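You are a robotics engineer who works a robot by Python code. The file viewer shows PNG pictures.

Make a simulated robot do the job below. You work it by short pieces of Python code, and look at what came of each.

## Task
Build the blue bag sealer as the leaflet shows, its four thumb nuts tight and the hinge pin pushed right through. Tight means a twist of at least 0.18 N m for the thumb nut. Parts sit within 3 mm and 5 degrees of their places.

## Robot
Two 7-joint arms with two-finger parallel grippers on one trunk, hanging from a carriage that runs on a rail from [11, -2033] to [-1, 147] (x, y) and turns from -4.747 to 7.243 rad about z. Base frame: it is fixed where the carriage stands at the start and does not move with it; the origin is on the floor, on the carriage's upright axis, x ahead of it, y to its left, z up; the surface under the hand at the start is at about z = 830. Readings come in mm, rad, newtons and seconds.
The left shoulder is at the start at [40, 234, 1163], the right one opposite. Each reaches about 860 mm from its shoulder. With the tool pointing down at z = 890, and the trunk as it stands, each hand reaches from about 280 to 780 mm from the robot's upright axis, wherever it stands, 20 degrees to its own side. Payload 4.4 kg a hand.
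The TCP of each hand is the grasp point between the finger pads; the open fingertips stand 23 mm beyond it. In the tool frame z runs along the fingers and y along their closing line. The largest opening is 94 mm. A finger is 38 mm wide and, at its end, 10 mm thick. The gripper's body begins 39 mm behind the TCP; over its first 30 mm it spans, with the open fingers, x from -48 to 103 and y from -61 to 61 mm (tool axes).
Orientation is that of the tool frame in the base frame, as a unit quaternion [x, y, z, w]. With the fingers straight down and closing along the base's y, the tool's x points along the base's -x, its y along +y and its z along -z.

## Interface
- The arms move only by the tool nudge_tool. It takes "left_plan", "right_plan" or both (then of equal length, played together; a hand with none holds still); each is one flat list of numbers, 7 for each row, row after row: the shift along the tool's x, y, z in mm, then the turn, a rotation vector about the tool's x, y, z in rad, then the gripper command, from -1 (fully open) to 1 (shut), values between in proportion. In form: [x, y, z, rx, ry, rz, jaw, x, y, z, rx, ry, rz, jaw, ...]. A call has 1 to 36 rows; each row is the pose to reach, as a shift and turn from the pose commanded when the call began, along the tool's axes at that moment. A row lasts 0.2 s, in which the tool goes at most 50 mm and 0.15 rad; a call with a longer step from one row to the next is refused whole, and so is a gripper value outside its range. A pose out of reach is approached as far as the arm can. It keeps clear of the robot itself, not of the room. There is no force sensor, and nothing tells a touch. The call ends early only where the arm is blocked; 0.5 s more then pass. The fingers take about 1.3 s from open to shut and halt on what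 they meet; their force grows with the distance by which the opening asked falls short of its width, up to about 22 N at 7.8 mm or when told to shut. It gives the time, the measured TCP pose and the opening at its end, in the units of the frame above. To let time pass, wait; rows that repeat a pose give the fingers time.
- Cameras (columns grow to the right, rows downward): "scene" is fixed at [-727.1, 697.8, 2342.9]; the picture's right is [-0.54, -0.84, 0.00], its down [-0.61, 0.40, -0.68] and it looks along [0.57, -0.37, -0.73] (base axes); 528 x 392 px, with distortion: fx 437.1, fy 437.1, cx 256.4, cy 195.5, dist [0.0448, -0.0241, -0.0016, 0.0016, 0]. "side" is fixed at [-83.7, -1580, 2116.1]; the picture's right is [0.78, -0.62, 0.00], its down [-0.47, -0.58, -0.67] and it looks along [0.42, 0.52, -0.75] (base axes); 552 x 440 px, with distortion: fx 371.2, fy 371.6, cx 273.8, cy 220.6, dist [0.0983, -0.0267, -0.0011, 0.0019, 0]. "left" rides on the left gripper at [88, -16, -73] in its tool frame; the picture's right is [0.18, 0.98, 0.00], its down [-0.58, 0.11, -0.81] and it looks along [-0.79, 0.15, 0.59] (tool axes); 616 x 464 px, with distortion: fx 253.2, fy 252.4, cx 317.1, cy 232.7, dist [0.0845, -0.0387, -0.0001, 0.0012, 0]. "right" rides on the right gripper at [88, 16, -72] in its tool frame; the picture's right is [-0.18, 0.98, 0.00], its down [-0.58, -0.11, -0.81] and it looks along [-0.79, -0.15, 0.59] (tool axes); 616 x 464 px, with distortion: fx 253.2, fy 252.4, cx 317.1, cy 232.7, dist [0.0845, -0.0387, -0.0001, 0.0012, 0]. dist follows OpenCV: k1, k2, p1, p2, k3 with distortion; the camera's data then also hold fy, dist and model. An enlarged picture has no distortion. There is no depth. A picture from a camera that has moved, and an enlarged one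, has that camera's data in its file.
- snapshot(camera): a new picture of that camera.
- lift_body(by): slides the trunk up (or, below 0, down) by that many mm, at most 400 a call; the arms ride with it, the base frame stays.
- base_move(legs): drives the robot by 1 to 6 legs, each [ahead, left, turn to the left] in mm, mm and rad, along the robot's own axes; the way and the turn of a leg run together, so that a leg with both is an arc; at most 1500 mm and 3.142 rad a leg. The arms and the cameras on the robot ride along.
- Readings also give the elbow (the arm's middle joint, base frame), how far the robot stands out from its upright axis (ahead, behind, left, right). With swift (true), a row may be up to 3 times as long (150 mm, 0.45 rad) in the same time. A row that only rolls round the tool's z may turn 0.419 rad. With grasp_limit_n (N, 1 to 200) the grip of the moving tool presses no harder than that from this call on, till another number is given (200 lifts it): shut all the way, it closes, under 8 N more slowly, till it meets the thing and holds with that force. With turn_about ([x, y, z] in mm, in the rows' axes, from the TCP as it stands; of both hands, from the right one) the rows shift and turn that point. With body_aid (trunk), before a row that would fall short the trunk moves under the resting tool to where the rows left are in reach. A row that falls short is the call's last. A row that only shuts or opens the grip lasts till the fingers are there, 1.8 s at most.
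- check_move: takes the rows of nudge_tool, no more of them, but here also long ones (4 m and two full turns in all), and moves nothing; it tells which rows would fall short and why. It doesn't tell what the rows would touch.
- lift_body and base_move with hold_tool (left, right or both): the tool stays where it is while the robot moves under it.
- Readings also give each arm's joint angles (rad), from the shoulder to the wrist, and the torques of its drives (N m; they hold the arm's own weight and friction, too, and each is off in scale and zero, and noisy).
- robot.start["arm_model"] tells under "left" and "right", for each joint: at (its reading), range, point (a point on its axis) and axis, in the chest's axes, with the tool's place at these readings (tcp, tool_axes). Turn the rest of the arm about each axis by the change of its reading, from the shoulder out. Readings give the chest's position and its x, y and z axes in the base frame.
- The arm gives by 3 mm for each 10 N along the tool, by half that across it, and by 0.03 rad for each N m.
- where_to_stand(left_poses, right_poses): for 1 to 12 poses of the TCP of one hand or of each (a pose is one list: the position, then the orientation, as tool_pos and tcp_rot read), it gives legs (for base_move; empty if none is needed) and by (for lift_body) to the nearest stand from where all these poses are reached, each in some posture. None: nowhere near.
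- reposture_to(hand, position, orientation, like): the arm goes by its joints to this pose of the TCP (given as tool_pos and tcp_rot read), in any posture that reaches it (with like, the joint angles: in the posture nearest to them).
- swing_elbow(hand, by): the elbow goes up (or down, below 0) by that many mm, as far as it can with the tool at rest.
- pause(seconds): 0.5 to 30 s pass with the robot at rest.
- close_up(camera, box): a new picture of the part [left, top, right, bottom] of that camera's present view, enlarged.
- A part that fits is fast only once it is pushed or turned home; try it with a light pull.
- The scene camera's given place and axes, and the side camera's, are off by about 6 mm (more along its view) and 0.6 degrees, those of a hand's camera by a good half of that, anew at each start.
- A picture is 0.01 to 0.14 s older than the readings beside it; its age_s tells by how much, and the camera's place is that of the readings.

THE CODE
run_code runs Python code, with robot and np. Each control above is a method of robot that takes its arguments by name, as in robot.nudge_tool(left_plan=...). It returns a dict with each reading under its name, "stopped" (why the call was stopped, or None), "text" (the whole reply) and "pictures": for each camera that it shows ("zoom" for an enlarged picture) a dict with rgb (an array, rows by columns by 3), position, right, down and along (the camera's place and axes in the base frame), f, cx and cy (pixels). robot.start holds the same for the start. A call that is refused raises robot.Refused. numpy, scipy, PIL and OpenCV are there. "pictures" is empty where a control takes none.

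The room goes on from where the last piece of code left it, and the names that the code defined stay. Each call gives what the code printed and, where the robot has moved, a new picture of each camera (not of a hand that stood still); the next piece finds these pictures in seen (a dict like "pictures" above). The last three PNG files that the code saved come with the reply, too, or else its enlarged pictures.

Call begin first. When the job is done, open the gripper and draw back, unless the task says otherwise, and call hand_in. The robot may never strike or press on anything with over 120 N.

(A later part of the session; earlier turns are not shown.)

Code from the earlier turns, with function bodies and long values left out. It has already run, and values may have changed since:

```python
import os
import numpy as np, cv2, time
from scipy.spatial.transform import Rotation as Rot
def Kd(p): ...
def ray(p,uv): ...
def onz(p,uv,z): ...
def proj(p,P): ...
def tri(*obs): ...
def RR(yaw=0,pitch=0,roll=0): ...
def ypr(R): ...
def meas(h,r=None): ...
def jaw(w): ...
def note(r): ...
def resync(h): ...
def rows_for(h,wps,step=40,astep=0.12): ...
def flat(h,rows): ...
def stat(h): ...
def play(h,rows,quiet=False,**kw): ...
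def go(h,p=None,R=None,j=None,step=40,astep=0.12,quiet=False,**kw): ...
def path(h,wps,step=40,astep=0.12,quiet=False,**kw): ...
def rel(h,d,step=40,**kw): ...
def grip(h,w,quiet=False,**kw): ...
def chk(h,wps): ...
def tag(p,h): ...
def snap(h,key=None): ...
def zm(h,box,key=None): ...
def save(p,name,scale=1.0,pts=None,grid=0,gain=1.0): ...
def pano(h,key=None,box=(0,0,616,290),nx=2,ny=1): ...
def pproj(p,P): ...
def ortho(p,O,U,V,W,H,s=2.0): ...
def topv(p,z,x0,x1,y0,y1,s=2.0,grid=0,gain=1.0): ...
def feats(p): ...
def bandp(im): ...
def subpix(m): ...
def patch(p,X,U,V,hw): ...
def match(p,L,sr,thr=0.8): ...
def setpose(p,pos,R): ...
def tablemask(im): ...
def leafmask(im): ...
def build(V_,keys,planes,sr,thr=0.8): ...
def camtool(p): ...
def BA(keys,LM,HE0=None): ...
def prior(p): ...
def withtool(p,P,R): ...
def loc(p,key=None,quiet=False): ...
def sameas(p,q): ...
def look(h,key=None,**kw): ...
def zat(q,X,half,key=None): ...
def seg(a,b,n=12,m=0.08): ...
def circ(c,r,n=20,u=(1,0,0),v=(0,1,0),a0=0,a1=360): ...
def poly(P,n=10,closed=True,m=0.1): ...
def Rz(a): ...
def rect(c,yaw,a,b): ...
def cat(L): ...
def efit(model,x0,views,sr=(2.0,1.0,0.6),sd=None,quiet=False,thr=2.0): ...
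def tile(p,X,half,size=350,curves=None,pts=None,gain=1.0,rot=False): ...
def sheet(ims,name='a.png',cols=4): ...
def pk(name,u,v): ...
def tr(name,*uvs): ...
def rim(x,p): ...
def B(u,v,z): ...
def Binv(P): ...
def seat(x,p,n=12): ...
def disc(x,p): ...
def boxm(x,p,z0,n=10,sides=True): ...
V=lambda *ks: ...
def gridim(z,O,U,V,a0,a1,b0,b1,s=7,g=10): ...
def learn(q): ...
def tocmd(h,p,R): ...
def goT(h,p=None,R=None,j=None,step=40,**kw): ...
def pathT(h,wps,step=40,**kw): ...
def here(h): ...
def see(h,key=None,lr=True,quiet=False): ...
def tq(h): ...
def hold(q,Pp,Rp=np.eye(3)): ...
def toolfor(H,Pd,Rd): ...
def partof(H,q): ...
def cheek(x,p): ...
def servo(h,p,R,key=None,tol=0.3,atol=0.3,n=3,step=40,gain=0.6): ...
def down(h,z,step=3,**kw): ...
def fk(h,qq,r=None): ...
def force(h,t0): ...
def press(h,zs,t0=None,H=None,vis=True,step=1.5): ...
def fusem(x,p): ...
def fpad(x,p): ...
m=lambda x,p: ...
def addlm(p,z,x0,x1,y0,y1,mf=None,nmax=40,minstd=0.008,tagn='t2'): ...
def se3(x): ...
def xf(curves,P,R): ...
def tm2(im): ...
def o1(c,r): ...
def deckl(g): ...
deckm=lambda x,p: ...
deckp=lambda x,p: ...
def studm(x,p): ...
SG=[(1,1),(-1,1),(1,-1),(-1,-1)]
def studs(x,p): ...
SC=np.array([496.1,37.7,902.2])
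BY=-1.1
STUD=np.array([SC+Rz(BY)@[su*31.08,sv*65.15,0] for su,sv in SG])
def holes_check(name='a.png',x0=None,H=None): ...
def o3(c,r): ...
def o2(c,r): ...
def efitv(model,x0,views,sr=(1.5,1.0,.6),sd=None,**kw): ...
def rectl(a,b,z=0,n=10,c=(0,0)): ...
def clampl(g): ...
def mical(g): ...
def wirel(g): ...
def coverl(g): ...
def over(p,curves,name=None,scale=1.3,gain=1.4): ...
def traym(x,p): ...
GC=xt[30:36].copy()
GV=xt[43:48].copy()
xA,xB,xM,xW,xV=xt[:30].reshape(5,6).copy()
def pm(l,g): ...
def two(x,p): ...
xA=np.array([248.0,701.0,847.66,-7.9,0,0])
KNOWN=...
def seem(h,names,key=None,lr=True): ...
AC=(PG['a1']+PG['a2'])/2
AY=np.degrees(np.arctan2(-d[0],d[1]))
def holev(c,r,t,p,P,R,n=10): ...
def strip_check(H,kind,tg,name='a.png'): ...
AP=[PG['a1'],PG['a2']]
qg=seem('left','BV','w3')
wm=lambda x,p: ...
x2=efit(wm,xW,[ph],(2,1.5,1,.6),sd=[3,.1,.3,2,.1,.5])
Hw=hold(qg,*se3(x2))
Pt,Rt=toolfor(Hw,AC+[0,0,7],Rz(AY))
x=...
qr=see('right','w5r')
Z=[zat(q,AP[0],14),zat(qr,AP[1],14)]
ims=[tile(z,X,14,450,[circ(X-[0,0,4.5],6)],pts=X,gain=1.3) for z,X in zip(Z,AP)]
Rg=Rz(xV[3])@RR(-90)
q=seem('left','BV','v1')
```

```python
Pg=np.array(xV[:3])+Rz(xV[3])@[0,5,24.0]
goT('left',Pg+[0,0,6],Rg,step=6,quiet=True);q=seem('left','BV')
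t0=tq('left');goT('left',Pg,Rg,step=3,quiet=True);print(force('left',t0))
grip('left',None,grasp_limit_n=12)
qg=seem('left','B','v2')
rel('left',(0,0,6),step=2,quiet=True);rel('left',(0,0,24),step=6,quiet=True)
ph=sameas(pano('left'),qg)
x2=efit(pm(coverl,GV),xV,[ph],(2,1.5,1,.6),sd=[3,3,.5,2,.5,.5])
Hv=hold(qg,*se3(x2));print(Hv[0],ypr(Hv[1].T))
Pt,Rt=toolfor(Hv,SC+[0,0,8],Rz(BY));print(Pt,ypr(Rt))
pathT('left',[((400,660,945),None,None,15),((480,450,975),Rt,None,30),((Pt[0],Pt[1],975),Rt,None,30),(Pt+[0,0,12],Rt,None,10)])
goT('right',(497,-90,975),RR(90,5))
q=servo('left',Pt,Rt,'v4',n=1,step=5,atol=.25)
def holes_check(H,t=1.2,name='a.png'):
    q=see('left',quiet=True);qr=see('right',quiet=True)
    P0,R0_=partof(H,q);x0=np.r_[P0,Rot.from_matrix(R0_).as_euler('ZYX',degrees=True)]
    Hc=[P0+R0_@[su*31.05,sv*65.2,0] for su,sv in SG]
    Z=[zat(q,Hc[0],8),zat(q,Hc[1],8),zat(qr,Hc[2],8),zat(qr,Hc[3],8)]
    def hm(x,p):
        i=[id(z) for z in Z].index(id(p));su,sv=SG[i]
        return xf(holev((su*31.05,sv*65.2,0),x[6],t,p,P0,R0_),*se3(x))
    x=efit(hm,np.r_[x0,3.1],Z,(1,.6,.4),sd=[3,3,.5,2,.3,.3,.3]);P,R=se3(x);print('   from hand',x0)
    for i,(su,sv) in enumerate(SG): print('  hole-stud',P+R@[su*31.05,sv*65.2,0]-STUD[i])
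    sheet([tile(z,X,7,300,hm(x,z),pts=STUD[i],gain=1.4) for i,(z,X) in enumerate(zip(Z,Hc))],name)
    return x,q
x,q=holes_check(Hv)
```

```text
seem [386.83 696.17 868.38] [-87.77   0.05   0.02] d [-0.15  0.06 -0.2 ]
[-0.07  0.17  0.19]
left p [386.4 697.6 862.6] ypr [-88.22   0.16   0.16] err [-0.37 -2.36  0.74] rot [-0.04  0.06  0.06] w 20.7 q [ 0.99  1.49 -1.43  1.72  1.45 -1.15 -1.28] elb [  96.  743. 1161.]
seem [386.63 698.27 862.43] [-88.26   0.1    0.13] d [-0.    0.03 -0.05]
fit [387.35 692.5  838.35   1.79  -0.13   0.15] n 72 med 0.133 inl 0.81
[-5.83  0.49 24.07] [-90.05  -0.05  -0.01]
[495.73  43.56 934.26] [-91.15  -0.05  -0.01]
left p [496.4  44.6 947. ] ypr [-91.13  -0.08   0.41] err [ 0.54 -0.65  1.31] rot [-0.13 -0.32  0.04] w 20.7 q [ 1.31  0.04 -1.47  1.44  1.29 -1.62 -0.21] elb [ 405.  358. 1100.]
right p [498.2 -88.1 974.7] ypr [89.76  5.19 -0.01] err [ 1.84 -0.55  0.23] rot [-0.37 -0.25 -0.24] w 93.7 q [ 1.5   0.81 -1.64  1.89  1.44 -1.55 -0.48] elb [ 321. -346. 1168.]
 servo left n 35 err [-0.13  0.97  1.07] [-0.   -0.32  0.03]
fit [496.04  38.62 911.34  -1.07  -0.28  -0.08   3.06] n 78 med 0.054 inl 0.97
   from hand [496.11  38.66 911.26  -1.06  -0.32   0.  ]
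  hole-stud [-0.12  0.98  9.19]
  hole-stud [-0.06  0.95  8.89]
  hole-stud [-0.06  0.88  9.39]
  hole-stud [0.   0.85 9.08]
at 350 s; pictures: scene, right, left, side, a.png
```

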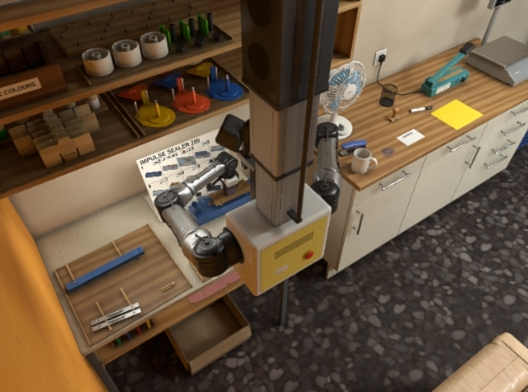

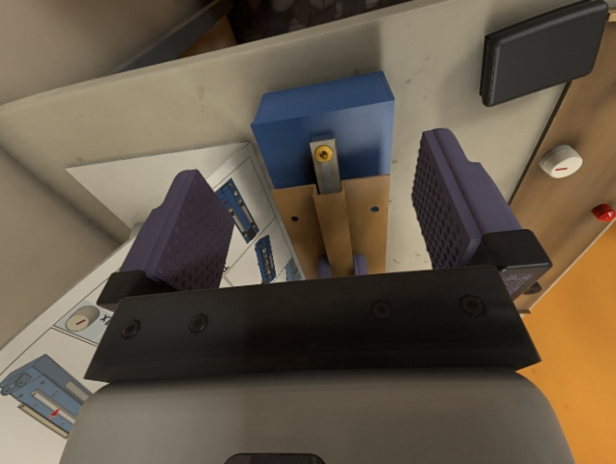

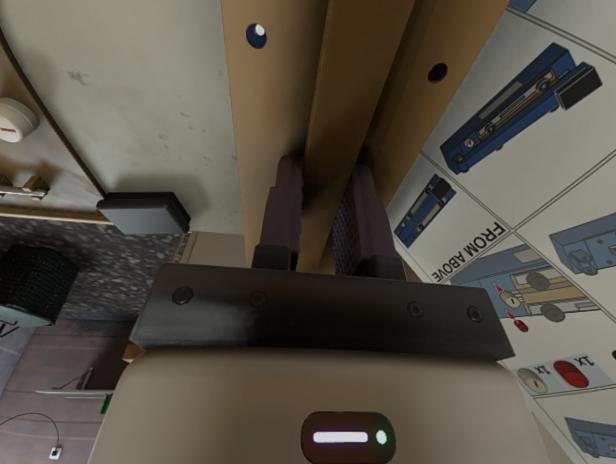

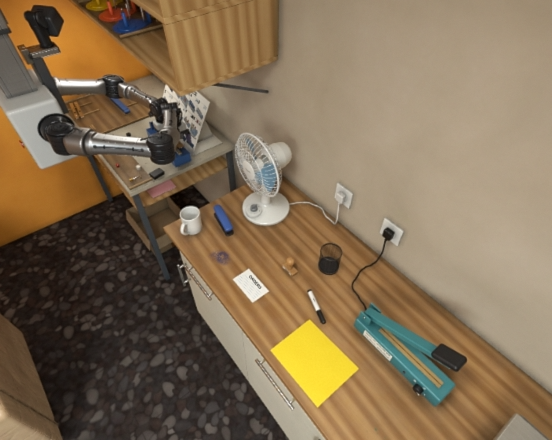

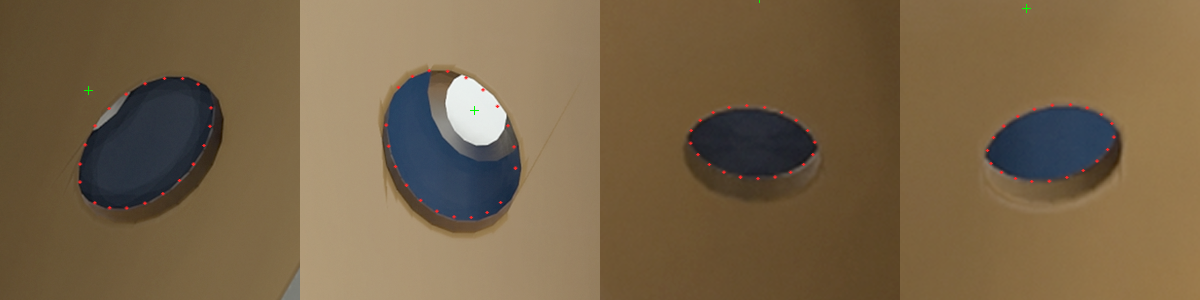

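```python
rel('left',(0.15,-0.7,-6),step=2,quiet=True)
x,q=holes_check(Hv,name='b.png')
if np.abs(x[:2]-SC[:2]).max()<0.8:
    z0=q['true'][0][2];t0=press('left',[z0-3.5,z0-7],vis=False,step=2)
    x,q=holes_check(Hv)
```

```text
fit [496.18  38.68 905.61  -1.11  -0.25  -0.15   3.06] n 78 med 0.05 inl 0.99
   from hand [496.24  38.7  905.48  -1.08  -0.3   -0.01]
  hole-stud [0.07 1.02 3.37]
  hole-stud [0.13 1.04 3.1 ]
  hole-stud [0.03 0.92 3.71]
  hole-stud [0.09 0.94 3.44]
at 351 s; pictures: scene, left, side, b.png
```

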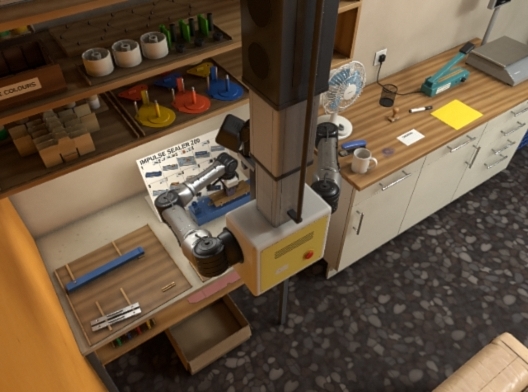

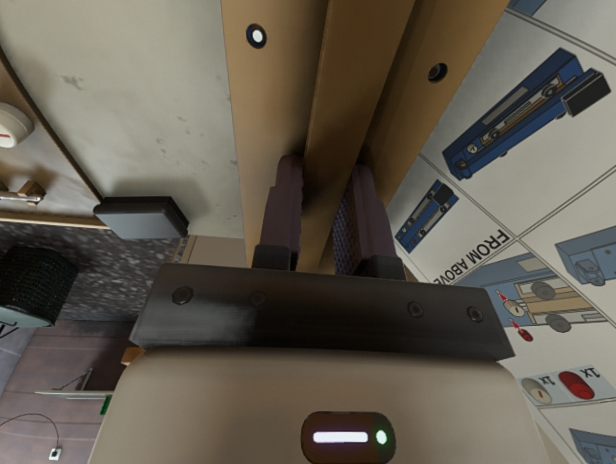

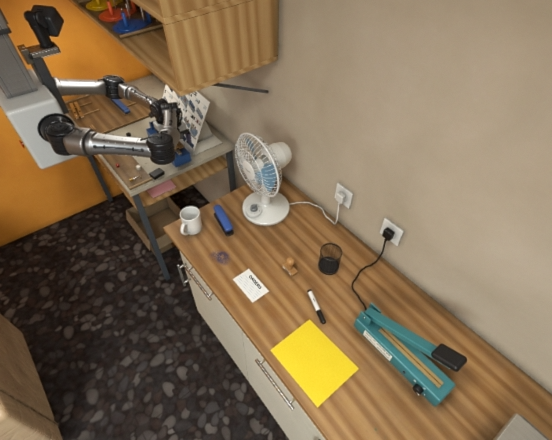

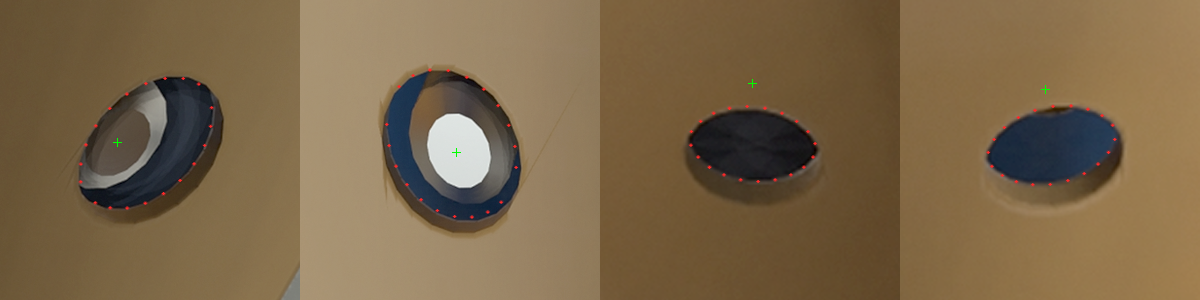

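```python
rel('left',(0.05,-0.8,-1.2),step=2,quiet=True)
x,q=holes_check(Hv,name='a.png')
if np.abs(x[:2]-SC[:2]).max()<0.8:
    z0=q['true'][0][2];t0=press('left',[z0-3,z0-6],vis=False,step=2)
    x,q=holes_check(Hv)
```

```text
fit [496.52  37.25 904.31  -1.15  -0.27  -0.1    3.05] n 78 med 0.045 inl 1.0
   from hand [496.66  37.27 904.21  -1.09  -0.29  -0.  ]
  hole-stud [ 0.44 -0.42  2.14]
  hole-stud [ 0.5  -0.37  1.85]
  hole-stud [ 0.33 -0.52  2.37]
  hole-stud [ 0.4  -0.47  2.08]
 aim 925.3 read [496.9  44.5 925.8]  F [ 0.7  -0.53 -1.21] w 20.7
 aim 922.3 read [496.9  43.  921.4]  F [ 0.4  -0.48 -0.77] w 20.7
fit [496.64  37.26 898.36  -1.13  -0.3   -0.16   3.16] n 70 med 0.086 inl 0.89
   from hand [496.72  37.24 897.99  -1.1   -0.32  -0.02]
  hole-stud [ 0.55 -0.41 -3.86]
  hole-stud [ 0.61 -0.37 -4.19]
  hole-stud [ 0.47 -0.51 -3.49]
  hole-stud [ 0.53 -0.47 -3.81]
at 353 s; pictures: scene, left, side, a.png
```

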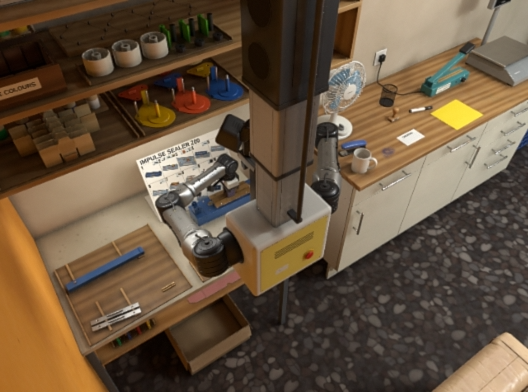

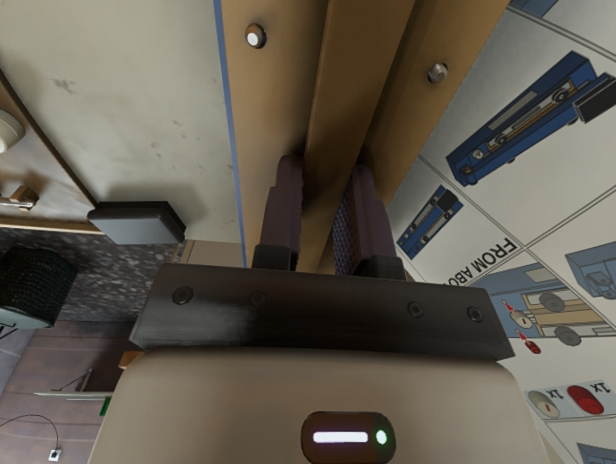

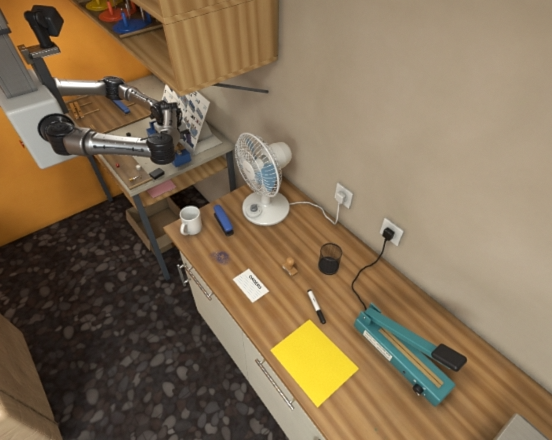

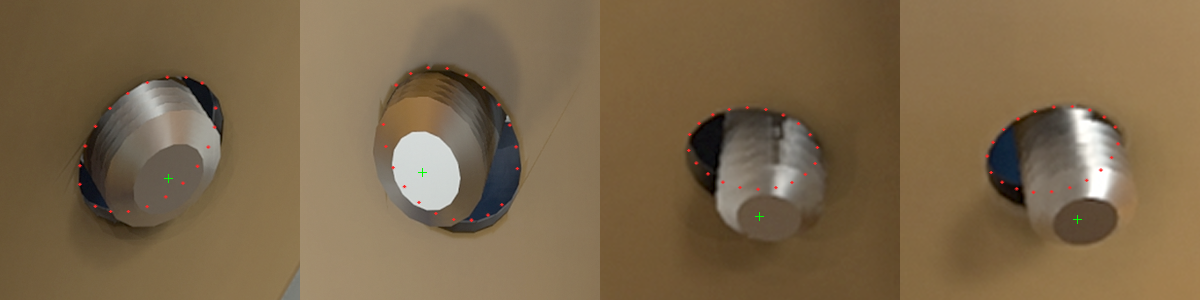

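```python
press('left',[917,913,911.3],t0,vis=False,step=2);q=see('left',lr=False);print(partof(Hv,q)[0])
down('left',912.3,quiet=True)
grip('left',30);rel('left',(0,0,20),step=6,quiet=True);pathT('left',[((496,100,970),RR(-90,0))])
q=see('left','v5');qr=see('right','v5r')
x=efit(pm(coverl,GV),(*SC[:2],888.3,BY,0,0),[q,qr],(1.2,.8,.5))
sheet([over(p,pm(coverl,GV)(x,p),scale=1) for p in(q,qr)],cols=1)
goT('right',(497,-120,1000),RR(90,5))
Rg=Rz(xA[3])@RR(-90)
pathT('left',[((480,450,975),RR(-90),jaw(15)),((xA[0]+40,xA[1]-30,940),Rg),((xA[0],xA[1],900),Rg,None,15)])
q=seem('left','B','c1')
x=efit(pm(clampl,GC),xA,[q],(2,1.5,1,.6),sd=[3,3,.05,2,.05,.05])
over(q,KNOWN['B']()+pm(clampl,GC)(x,0),'b.png',1.0)
```

```text
aim 917.0 read [495.7  43.8 918.2]  F [ 0.44 -0.45 -0.61] w 20.7
 aim 913.0 read [495.9  43.5 912.1]  F [-0.04 -0.22 -0.23] w 20.7
 aim 911.3 read [496.1  43.4 911.8]  F [ 1.79 -1.24 -5.54] w 20.7
loc left n 37 / 39 true [496.16  43.14 912.68] [-91.14   0.     0.22] d [ 0.13 -0.25  0.59]
[496.63  37.3  888.61]
left p [496.   43.4 911.8] ypr [-91.13   0.     0.32] err [-0.06 -0.35  1.06] rot [-0.05 -0.24  0.04] w 29.5 q [ 1.26  0.04 -1.5   1.41  1.25 -1.58 -0.23] elb [ 397.  355. 1084.]
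left p [496.8  99.8 970.2] ypr [-90.24   0.24  -0.24] err [ 0.94 -0.83  1.76] rot [ 0.11  0.01 -0.23] w 29.5 q [ 1.34  0.19 -1.44  1.59  1.35 -1.67 -0.2 ] elb [ 405.  414. 1108.]
loc left n 39 / 40 true [495.95  99.46 969.67] [-90.25   0.18  -0.19] d [-0.48 -0.78  0.55]
loc right n 35 / 35 true [498.26 -88.73 974.94] [89.75  5.01 -0.04] d [0.83 0.18 0.71]
fit [496.58  37.43 888.91  -1.11  -0.16   0.06] n 206 med 0.156 inl 0.69
right p [ 495.8 -118.7 1000.6] ypr [90.4   4.94 -0.06] err [0.7  0.11 1.06] rot [-0.14 -0.34  0.16] w 93.7 q [ 1.54  0.89 -1.61  1.91  1.48 -1.59 -0.55] elb [ 300. -366. 1181.]
left p [247.8 700.4 899.5] ypr [-97.54  -0.17  -0.15] err [-0.11 -1.78  0.72] rot [-0.1   0.13  0.13] w 15.4 q [ 1.08  1.86 -1.63  2.08  1.43 -1.04 -1.45] elb [ -28.  740. 1228.]
seem [247.21 701.05 899.18] [-97.56  -0.12  -0.18] d [-0.15 -0.11  0.14]
fit [248.81 700.97 847.66  -7.83   0.    -0.  ] n 74 med 0.201 inl 0.66
at 364 s; pictures: scene, right, left, side, a.png, b.png
```

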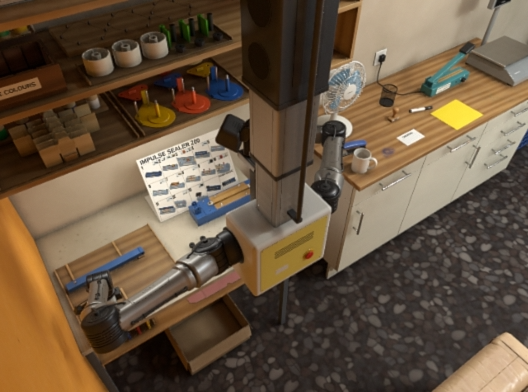

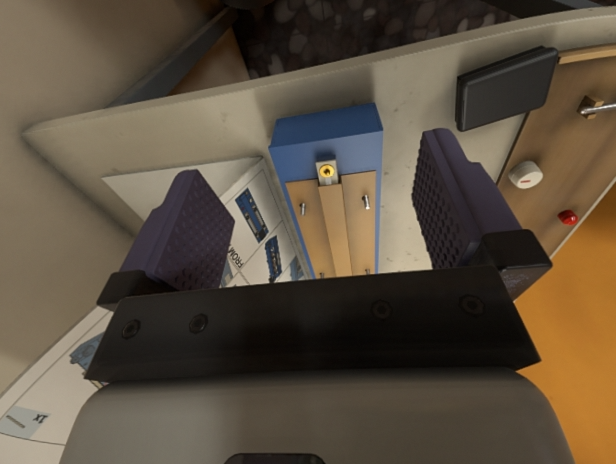

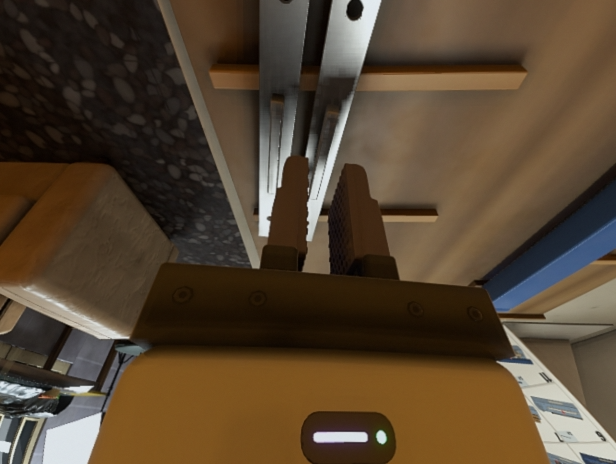

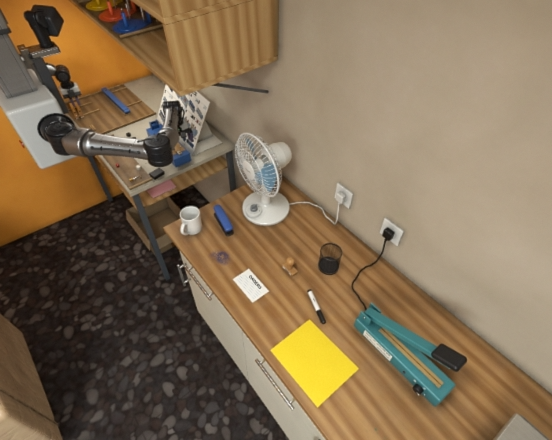

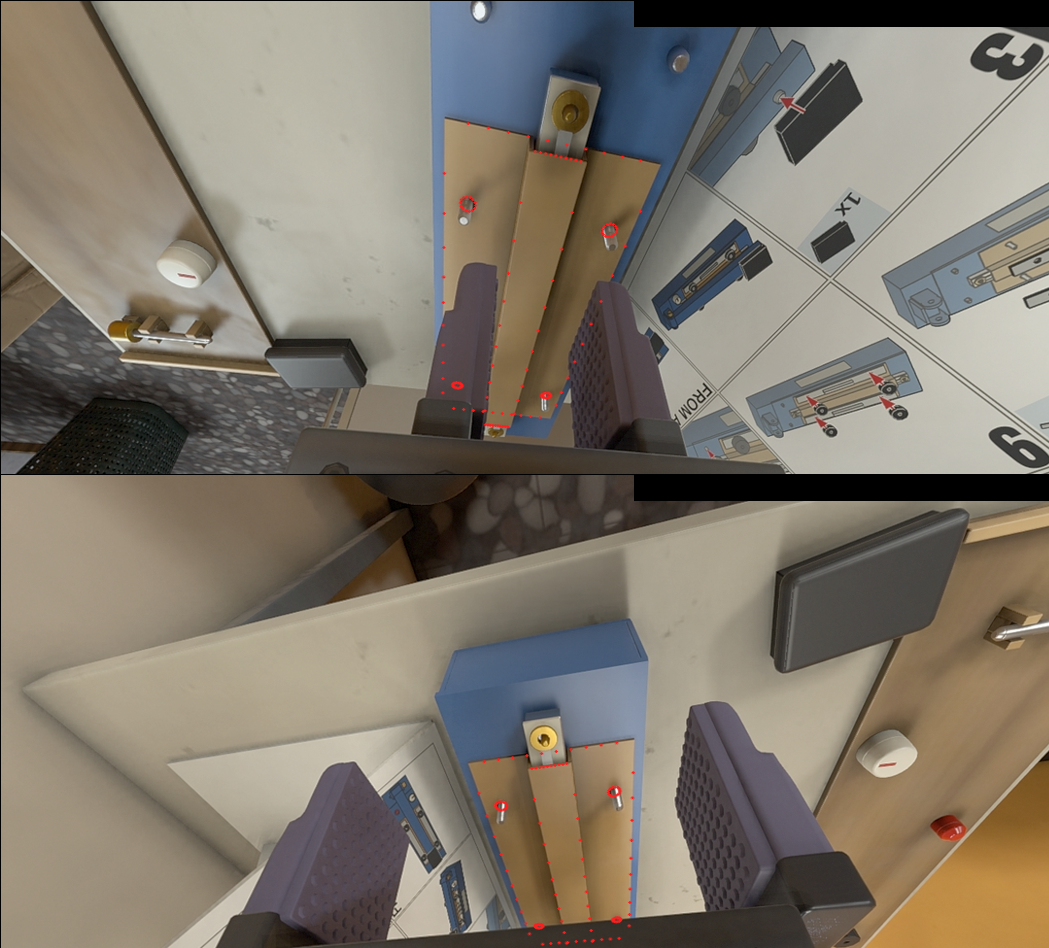

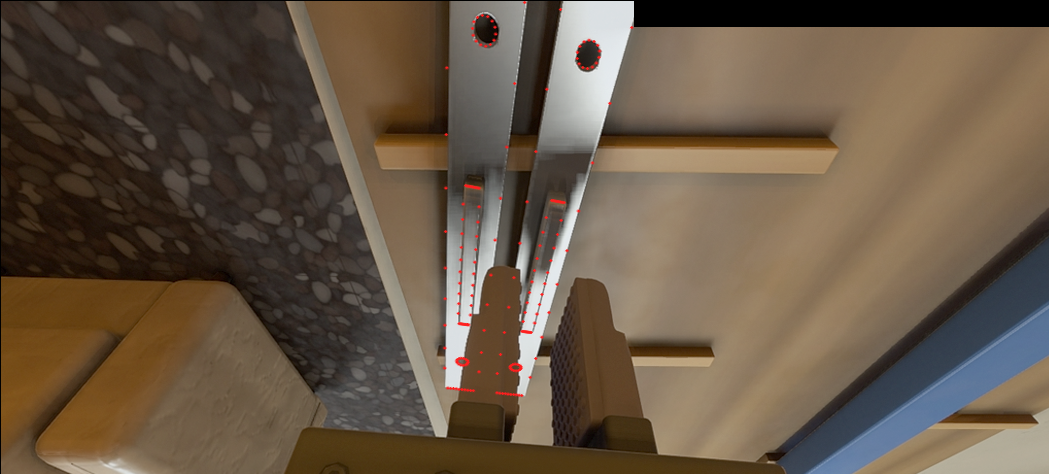

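```python
def cm(x,p): return xf([seg((s*9,15,0),(s*9,80,0),20) for s in(-1,1)]+[circ((0,65.15,0),3.1,20)]+[seg((-2.5,30,7.65),(2.5,30,7.65),6)],*se3(x))
def pick_clamp(x):
    Rg=Rz(x[3])@RR(-90);Pg=np.array(x[:3])+Rz(x[3])@[0,3,23.6]
    goT('left',Pg+[0,0,9],Rg,step=6,quiet=True);t0=tq('left')
    goT('left',Pg,Rg,step=3,quiet=True);print(force('left',t0))
    grip('left',None,grasp_limit_n=16)
    qg=see('left',quiet=True,lr=False);qg=withtool(qg,*here('left'))
    rel('left',(0,0,6),step=2,quiet=True);rel('left',(0,0,24),step=6,quiet=True)
    ph=sameas(pano('left'),qg)
    x2=efit(cm,x,[ph],(2,1.5,1,.6),sd=[3,3,.3,2,.1,.3])
    H=hold(qg,*se3(x2));print(H[0],ypr(H[1].T));return H
def bring_clamp(H,su):
    tg=[STUD[SG.index((su,1))],STUD[SG.index((su,-1))]];C=(tg[0]+tg[1])/2
    Pt,Rt=toolfor(H,C+[0,0,10],Rz(BY));print(Pt,ypr(Rt))
    goT('right',(497+su*15,-120,1000),RR(90,5),quiet=True)
    pathT('left',[((300,660,945),None,None,15),((480,450,975),Rt,None,30),((Pt[0],Pt[1],975),Rt,None,30),(Pt+[0,0,12],Rt,None,10)])
    goT('right',(497+su*15,-90,975),RR(90,5),quiet=True)
    q=servo('left',Pt,Rt,n=1,step=5);return tg,C
HA=pick_clamp(x)
tg,C=bring_clamp(HA,1)
x,q=strip_check(HA,'C',tg)
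```

```text
[ 0.19 -0.49 -0.71]
left p [249.6 705.4 871.2] ypr [-98.03  -0.01  -0.16] err [-0.32  0.32  0.35] rot [-0.03  0.32 -0.09] w 5.3 q [ 1.04  1.81 -1.67  2.03  1.4  -0.98 -1.45] elb [ -15.  742. 1220.]
fit [249.24 700.17 847.57  -7.88   0.    -0.06] n 64 med 0.13 inl 0.8
[-3.74  0.53 23.69] [-89.95   0.06   0.  ]
[526.71  40.83 935.89] [-91.05   0.06   0.  ]
left p [528.7  42.6 949.1] ypr [-90.97   0.24   0.08] err [1.3  0.64 1.61] rot [0.14 0.07 0.19] w 5.4 q [ 1.33  0.01 -1.46  1.3   1.3  -1.61 -0.32] elb [ 405.  347. 1106.]
 servo left n 37 err [ 0.43 -0.06  1.4 ] [ 0.14 -0.1  -0.12]
fit [527.56  37.03 913.66  -1.12  -0.11   0.18] n 143 med 0.05 inl 0.84
   from hand [527.64  37.1  913.59  -1.22  -0.1    0.14]
  hole-peg [ 0.41 -0.08 11.67]
  hole-peg [ 0.37 -0.08 11.25]
at 379 s; pictures: scene, right, left, side, a.png
```

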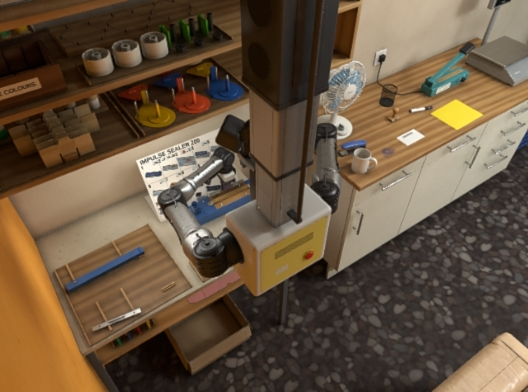

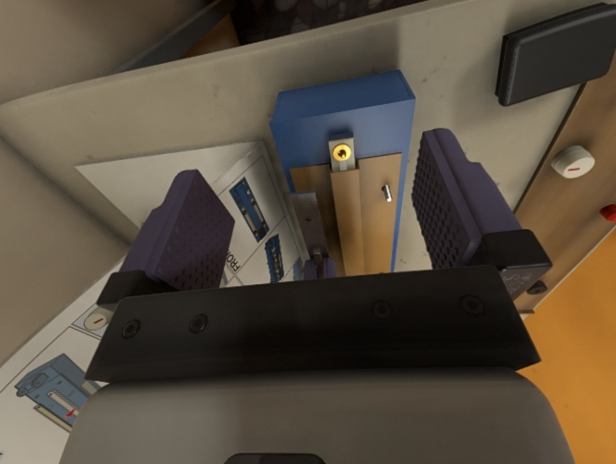

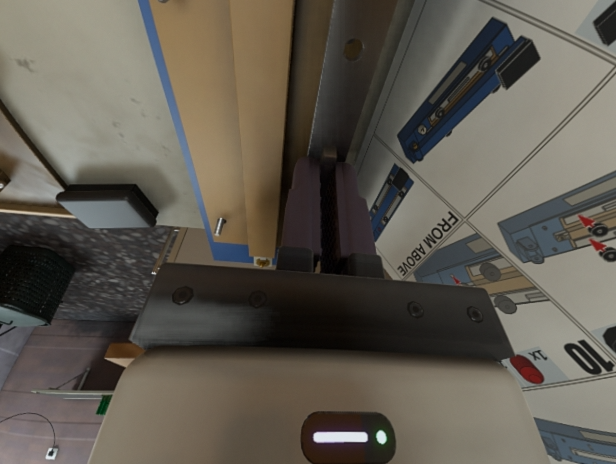

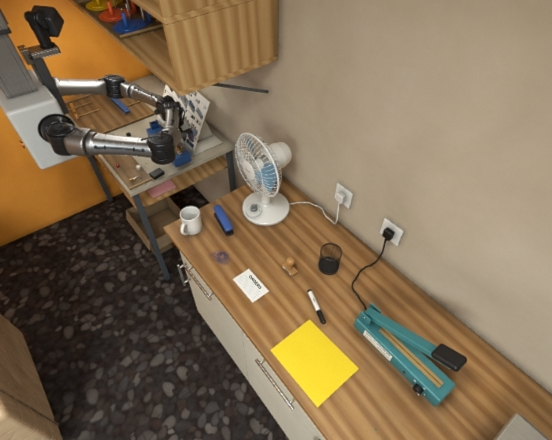

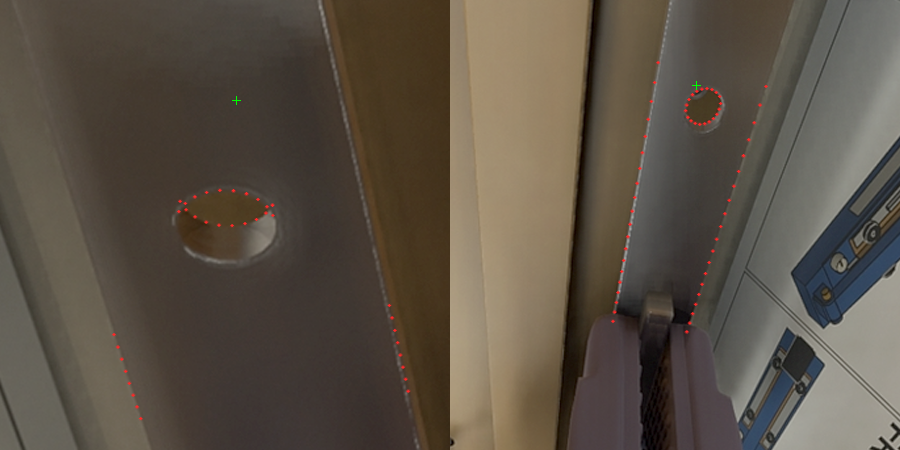

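```python
def seat_clamp(H,tg,C,x):
    rel('left',np.r_[-.6*(x[:2]-C[:2]),C[2]+5.5-x[2]],step=2,quiet=True)
    for i in range(3):
        x,q=strip_check(H,'C',tg)
        if np.abs(x[:2]-C[:2]).max()<0.65 and abs(x[3]-BY)<.4: break
        rel('left',np.r_[-.8*(x[:2]-C[:2]),-.4],step=2,quiet=True)
    else: raise RuntimeError('not aligned')
    z0=q['true'][0][2];t0=press('left',[z0-3,z0-7],vis=False,step=2)
    assert force('left',t0)[2]>-3
    zs=891.9+H[0][2]
    press('left',[zs+3,zs-1],t0,vis=False,step=2);q=see('left',lr=False);print(partof(H,q)[0])
    assert partof(H,q)[0][2]<893.5
    down('left',zs,quiet=True);grip('left',13,quiet=True);rel('left',(0,0,20),step=6,quiet=True)
seat_clamp(HA,tg,C,x)
pathT('left',[((520,100,970),RR(-90,0))])
q=see('left','c2');qr=see('right','c2r')
x=efit(pm(clampl,GC),(*C[:2],891.9,BY,0,0),[q,qr],(1.2,.8,.5))
sheet([tile(p,X-[0,0,10],45,500,pm(clampl,GC)(x,p),gain=1.4) for p,X in zip((q,qr),tg)],'b.png')
```

```text
fit [528.11  37.54 907.6   -1.    -0.12   0.13] n 142 med 0.109 inl 0.77
   from hand [527.98  37.73 907.68  -1.2   -0.12   0.07]
  hole-peg [0.82 0.43 5.55]
  hole-peg [1.04 0.43 5.25]
fit [527.2   36.78 907.11  -1.12  -0.13   0.19] n 129 med 0.078 inl 0.74
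   from hand [527.26  36.97 907.1   -1.21  -0.12   0.12]
  hole-peg [ 0.05 -0.32  5.12]
  hole-peg [-0.   -0.32  4.69]
 aim 927.8 read [527.4  41.8 927.7]  F [ 0.14 -0.34 -0.47] w 5.4
 aim 923.8 read [526.5  41.8 923. ]  F [ 0.21 -0.5  -0.05] w 5.4
 aim 918.6 read [527.3  41.9 918.5]  F [ 0.11 -0.37 -0.17] w 5.4
 aim 914.6 read [525.7  41.3 914.4]  F [-0.18  0.62 -0.99] w 5.4
loc left n 28 / 34 true [526.81  40.31 915.36] [-91.16   0.     0.14] d [ 0.33 -0.7   0.55]
[527.33  36.56 891.67]
left p [519.2  99.8 970.5] ypr [-90.24   0.08  -0.08] err [-0.48 -1.21  2.17] rot [ 0.16  0.11 -0.24] w 12.5 q [ 1.34  0.17 -1.43  1.5   1.34 -1.66 -0.27] elb [ 404.  407. 1110.]
loc left n 33 / 35 true [519.64 100.06 971.02] [-90.21  -0.    -0.11] d [0.37 0.01 0.75]
loc right n 37 / 37 true [510.89 -89.74 974.97] [90.27  4.94  0.16] d [ 1.07 -0.14  0.27]
fit [527.51  36.5  891.47  -1.06  -3.87   0.11] n 153 med 0.215 inl 0.59
at 387 s; pictures: scene, left, side, a.png, b.png
```

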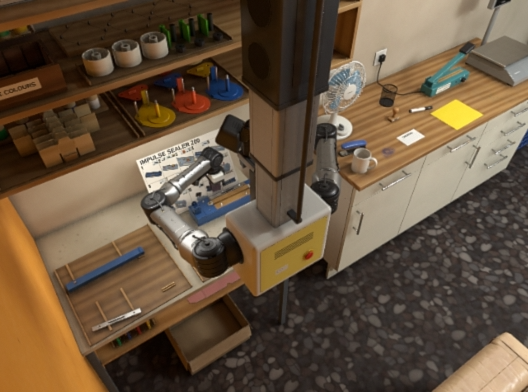

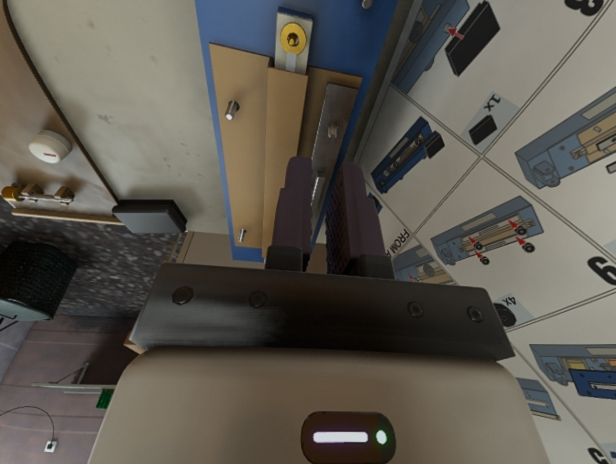

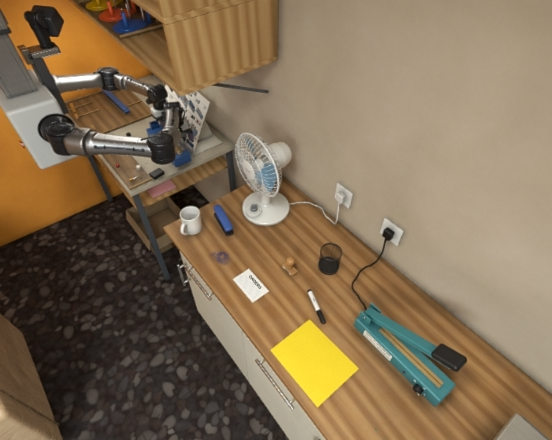

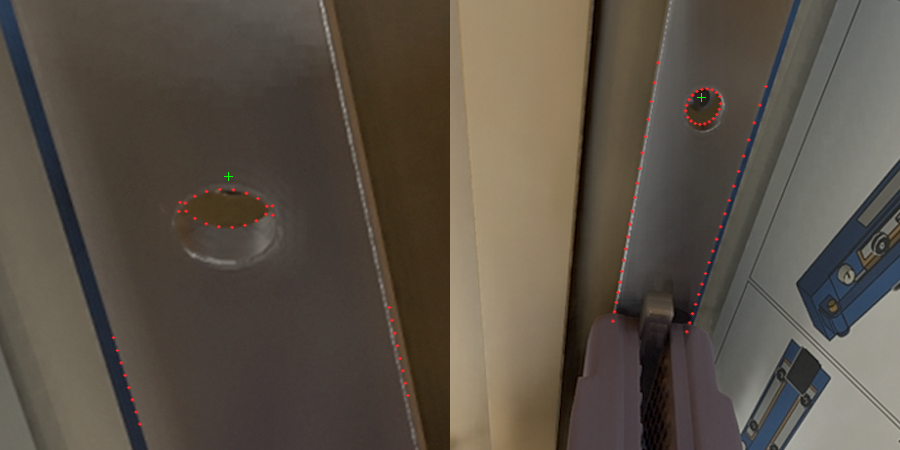

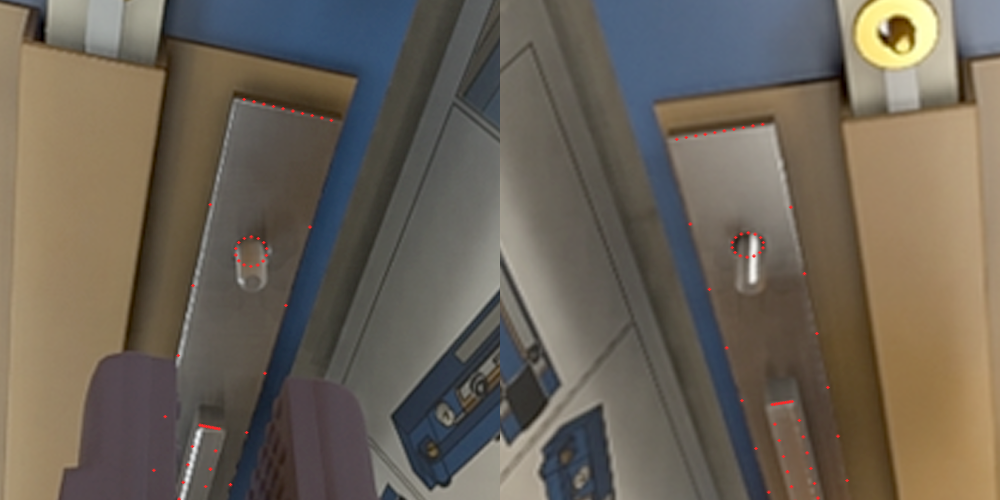

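```python
Rg=Rz(xB[3])@RR(-90)
pathT('left',[((480,450,975),RR(-90),jaw(16)),((xB[0]+40,xB[1]-30,940),Rg),((xB[0],xB[1],895),Rg,None,15)])
q=see('left','c3')
x=efit(pm(clampl,GC),xB,[q],(2.5,1.5,1,.6),sd=[3,3,.05,2,.05,.05])
over(q,pm(clampl,GC)(x,0),'b.png',0.8)
assert np.linalg.norm(x[:2]-xB[:2])<2.5
HB=pick_clamp(x)
tg,C=bring_clamp(HB,-1)
x,q=strip_check(HB,'C',tg)
```

```text
left p [221.2 705.1 893.3] ypr [-97.95  -0.24   0.1 ] err [-0.72 -0.26  1.  ] rot [-0.17  0.08  0.09] w 15.5 q [ 1.04  1.92 -1.65  2.1   1.42 -0.98 -1.48] elb [ -46.  736. 1240.]
loc left n 0 / 0 true [221.5  704.6  893.43] [-97.91  -0.23   0.13] d [0. 0. 0.]
fit [222.42 704.73 847.66  -8.21   0.    -0.01] n 73 med 0.197 inl 0.62
[-0.11  0.27 -0.85]
left p [222.9 706.2 871. ] ypr [-98.35  -0.01  -0.16] err [-0.38 -2.26  0.87] rot [-0.16  0.21 -0.  ] w 5.7 q [ 1.01  1.87 -1.68  2.06  1.39 -0.93 -1.48] elb [ -31.  741. 1234.]
fit [223.01 704.75 847.52  -8.23   0.01  -0.1 ] n 66 med 0.124 inl 0.83
[-2.9   0.58 23.74] [-89.98   0.1    0.01]
[464.5   41.16 935.95] [-91.08   0.1    0.01]
left p [465.3  42.1 948.5] ypr [-90.97  -0.16   0.  ] err [0.37 0.18 1.68] rot [-0.43  0.06  0.25] w 5.8 q [ 1.28  0.06 -1.46  1.55  1.28 -1.66 -0.13] elb [ 402.  363. 1090.]
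 servo left n 44 err [ 0.84 -0.58  1.02] [-0.22 -0.11 -0.03]
fit [465.94  37.63 913.41  -1.07  -0.12  -0.27] n 142 med 0.056 inl 0.88
   from hand [465.9   37.63 913.23  -1.13  -0.12  -0.22]
  hole-peg [ 0.88 -0.67 10.9 ]
  hole-peg [ 0.95 -0.67 11.51]
at 408 s; pictures: scene, right, left, side, b.png, a.png
```

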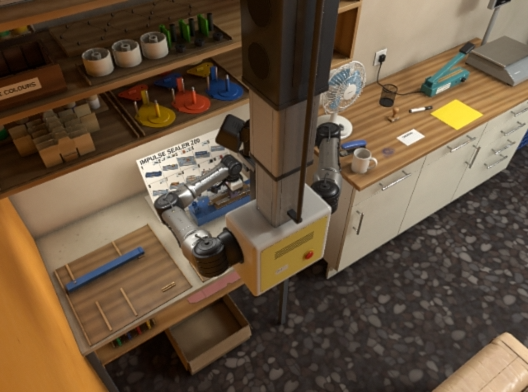

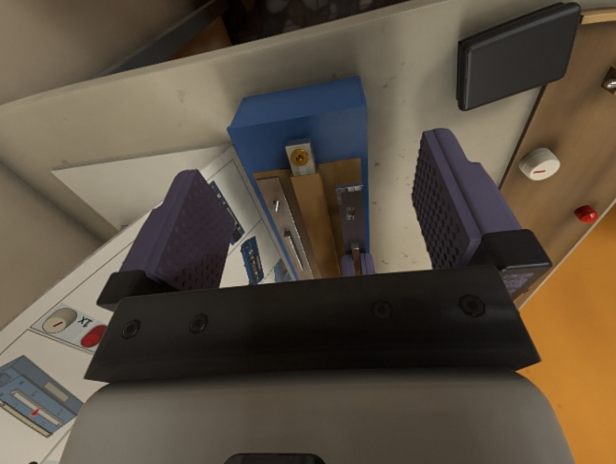

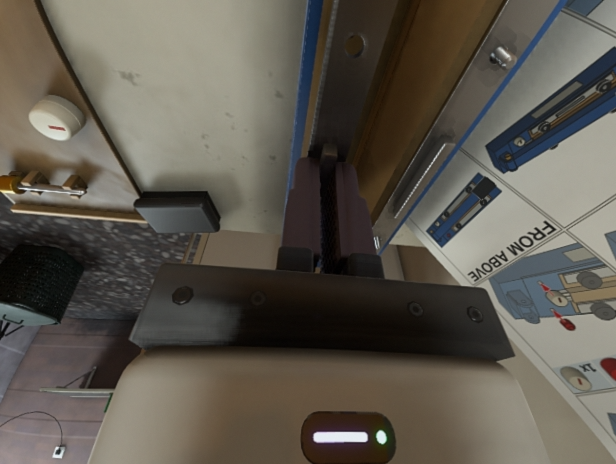

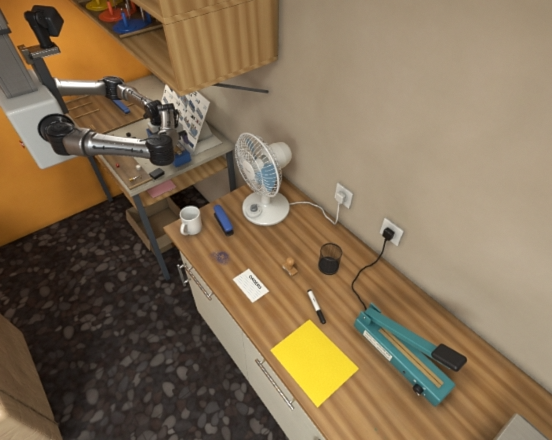

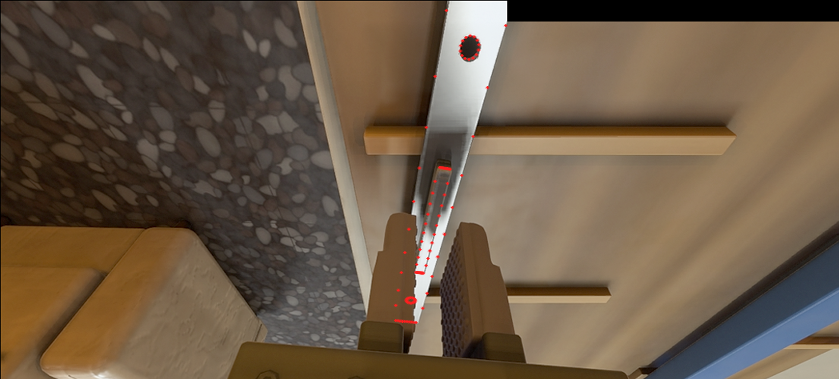

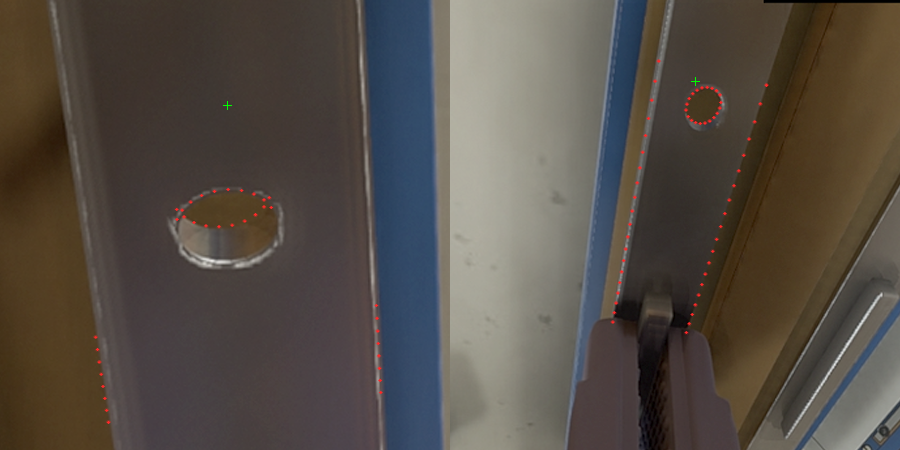

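```python
seat_clamp(HB,tg,C,x);os.remove('a.png')
pathT('left',[((490,110,985),RR(-90,0),jaw(94))])
q=see('left','c4');qr=see('right','c4r')
cl2=lambda x,p:pm(clampl,GC)(x[:6],p)+pm(clampl,GC)(x[6:],p)
x=efit(cl2,(*C[:2],891.9,BY,0,0,527.3,37,891.9,BY,0,0),[q,qr],(1.2,.8,.5))
over(q,cl2(x,q),'b.png',1.0)
pathT('left',[((330,300,990),RR(-90,10))]);q=see('left','n1')
save(topv(q,845,190,430,200,400,3.5,20,1.6),'c.png')
```

```text
fit [465.31  38.1  907.35  -1.06  -0.04  -0.28] n 144 med 0.058 inl 0.94
   from hand [465.26  38.16 907.16  -1.1   -0.05  -0.2 ]
  hole-peg [ 0.24 -0.2   4.83]
  hole-peg [ 0.33 -0.2   5.47]
 aim 927.9 read [464.4  42.3 926.8]  F [-0.15 -0.1   0.14] w 5.8
 aim 923.9 read [465.4  40.3 923.4]  F [-0.18 -0.14  0.03] w 5.8
 aim 918.6 read [464.3  42.3 918.7]  F [-0.03 -0.03  0.08] w 5.8
 aim 914.6 read [465.2  42.6 914.7]  F [-0.06 -0.95 -2.46] w 5.8
loc left n 39 / 41 true [464.48  41.58 914.92] [-91.08  -0.08   0.04] d [-0.17 -0.88  0.64]
[465.01  38.64 891.19]
left p [489.7 111.8 984.6] ypr [-90.08   0.16  -0.16] err [0.04 0.59 1.38] rot [-0.21  0.16  0.06] w 74.1 q [ 1.34  0.22 -1.41  1.65  1.35 -1.7  -0.18] elb [ 401.  420. 1112.]
loc left n 48 / 48 true [489.5  110.86 984.58] [-89.96   0.19  -0.18] d [-0.3  -0.48  0.02]
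loc right n 40 / 40 true [481.87 -88.38 974.77] [89.8   4.98  0.12] d [ 0.34 -0.4  -0.76]
fit [465.31  38.15 891.44  -1.08  -1.48   0.01 527.54  36.33 891.51  -1.15  -2.6   -0.19] n 381 med 0.168 inl 0.67
left p [331.4 299.  989.1] ypr [-90.16  10.15   0.07] err [ 1.24 -1.35  0.46] rot [-0.03  0.12  0.01] w 93.7 q [ 1.42  0.73 -1.58  2.41  1.43 -1.75  0.11] elb [ 337.  595. 1150.]
loc left n 86 / 87 true [330.95 299.91 989.58] [-90.18  10.07   0.07] d [-0.22  0.62  0.07]
at 418 s; pictures: scene, left, side, b.png, c.png
```

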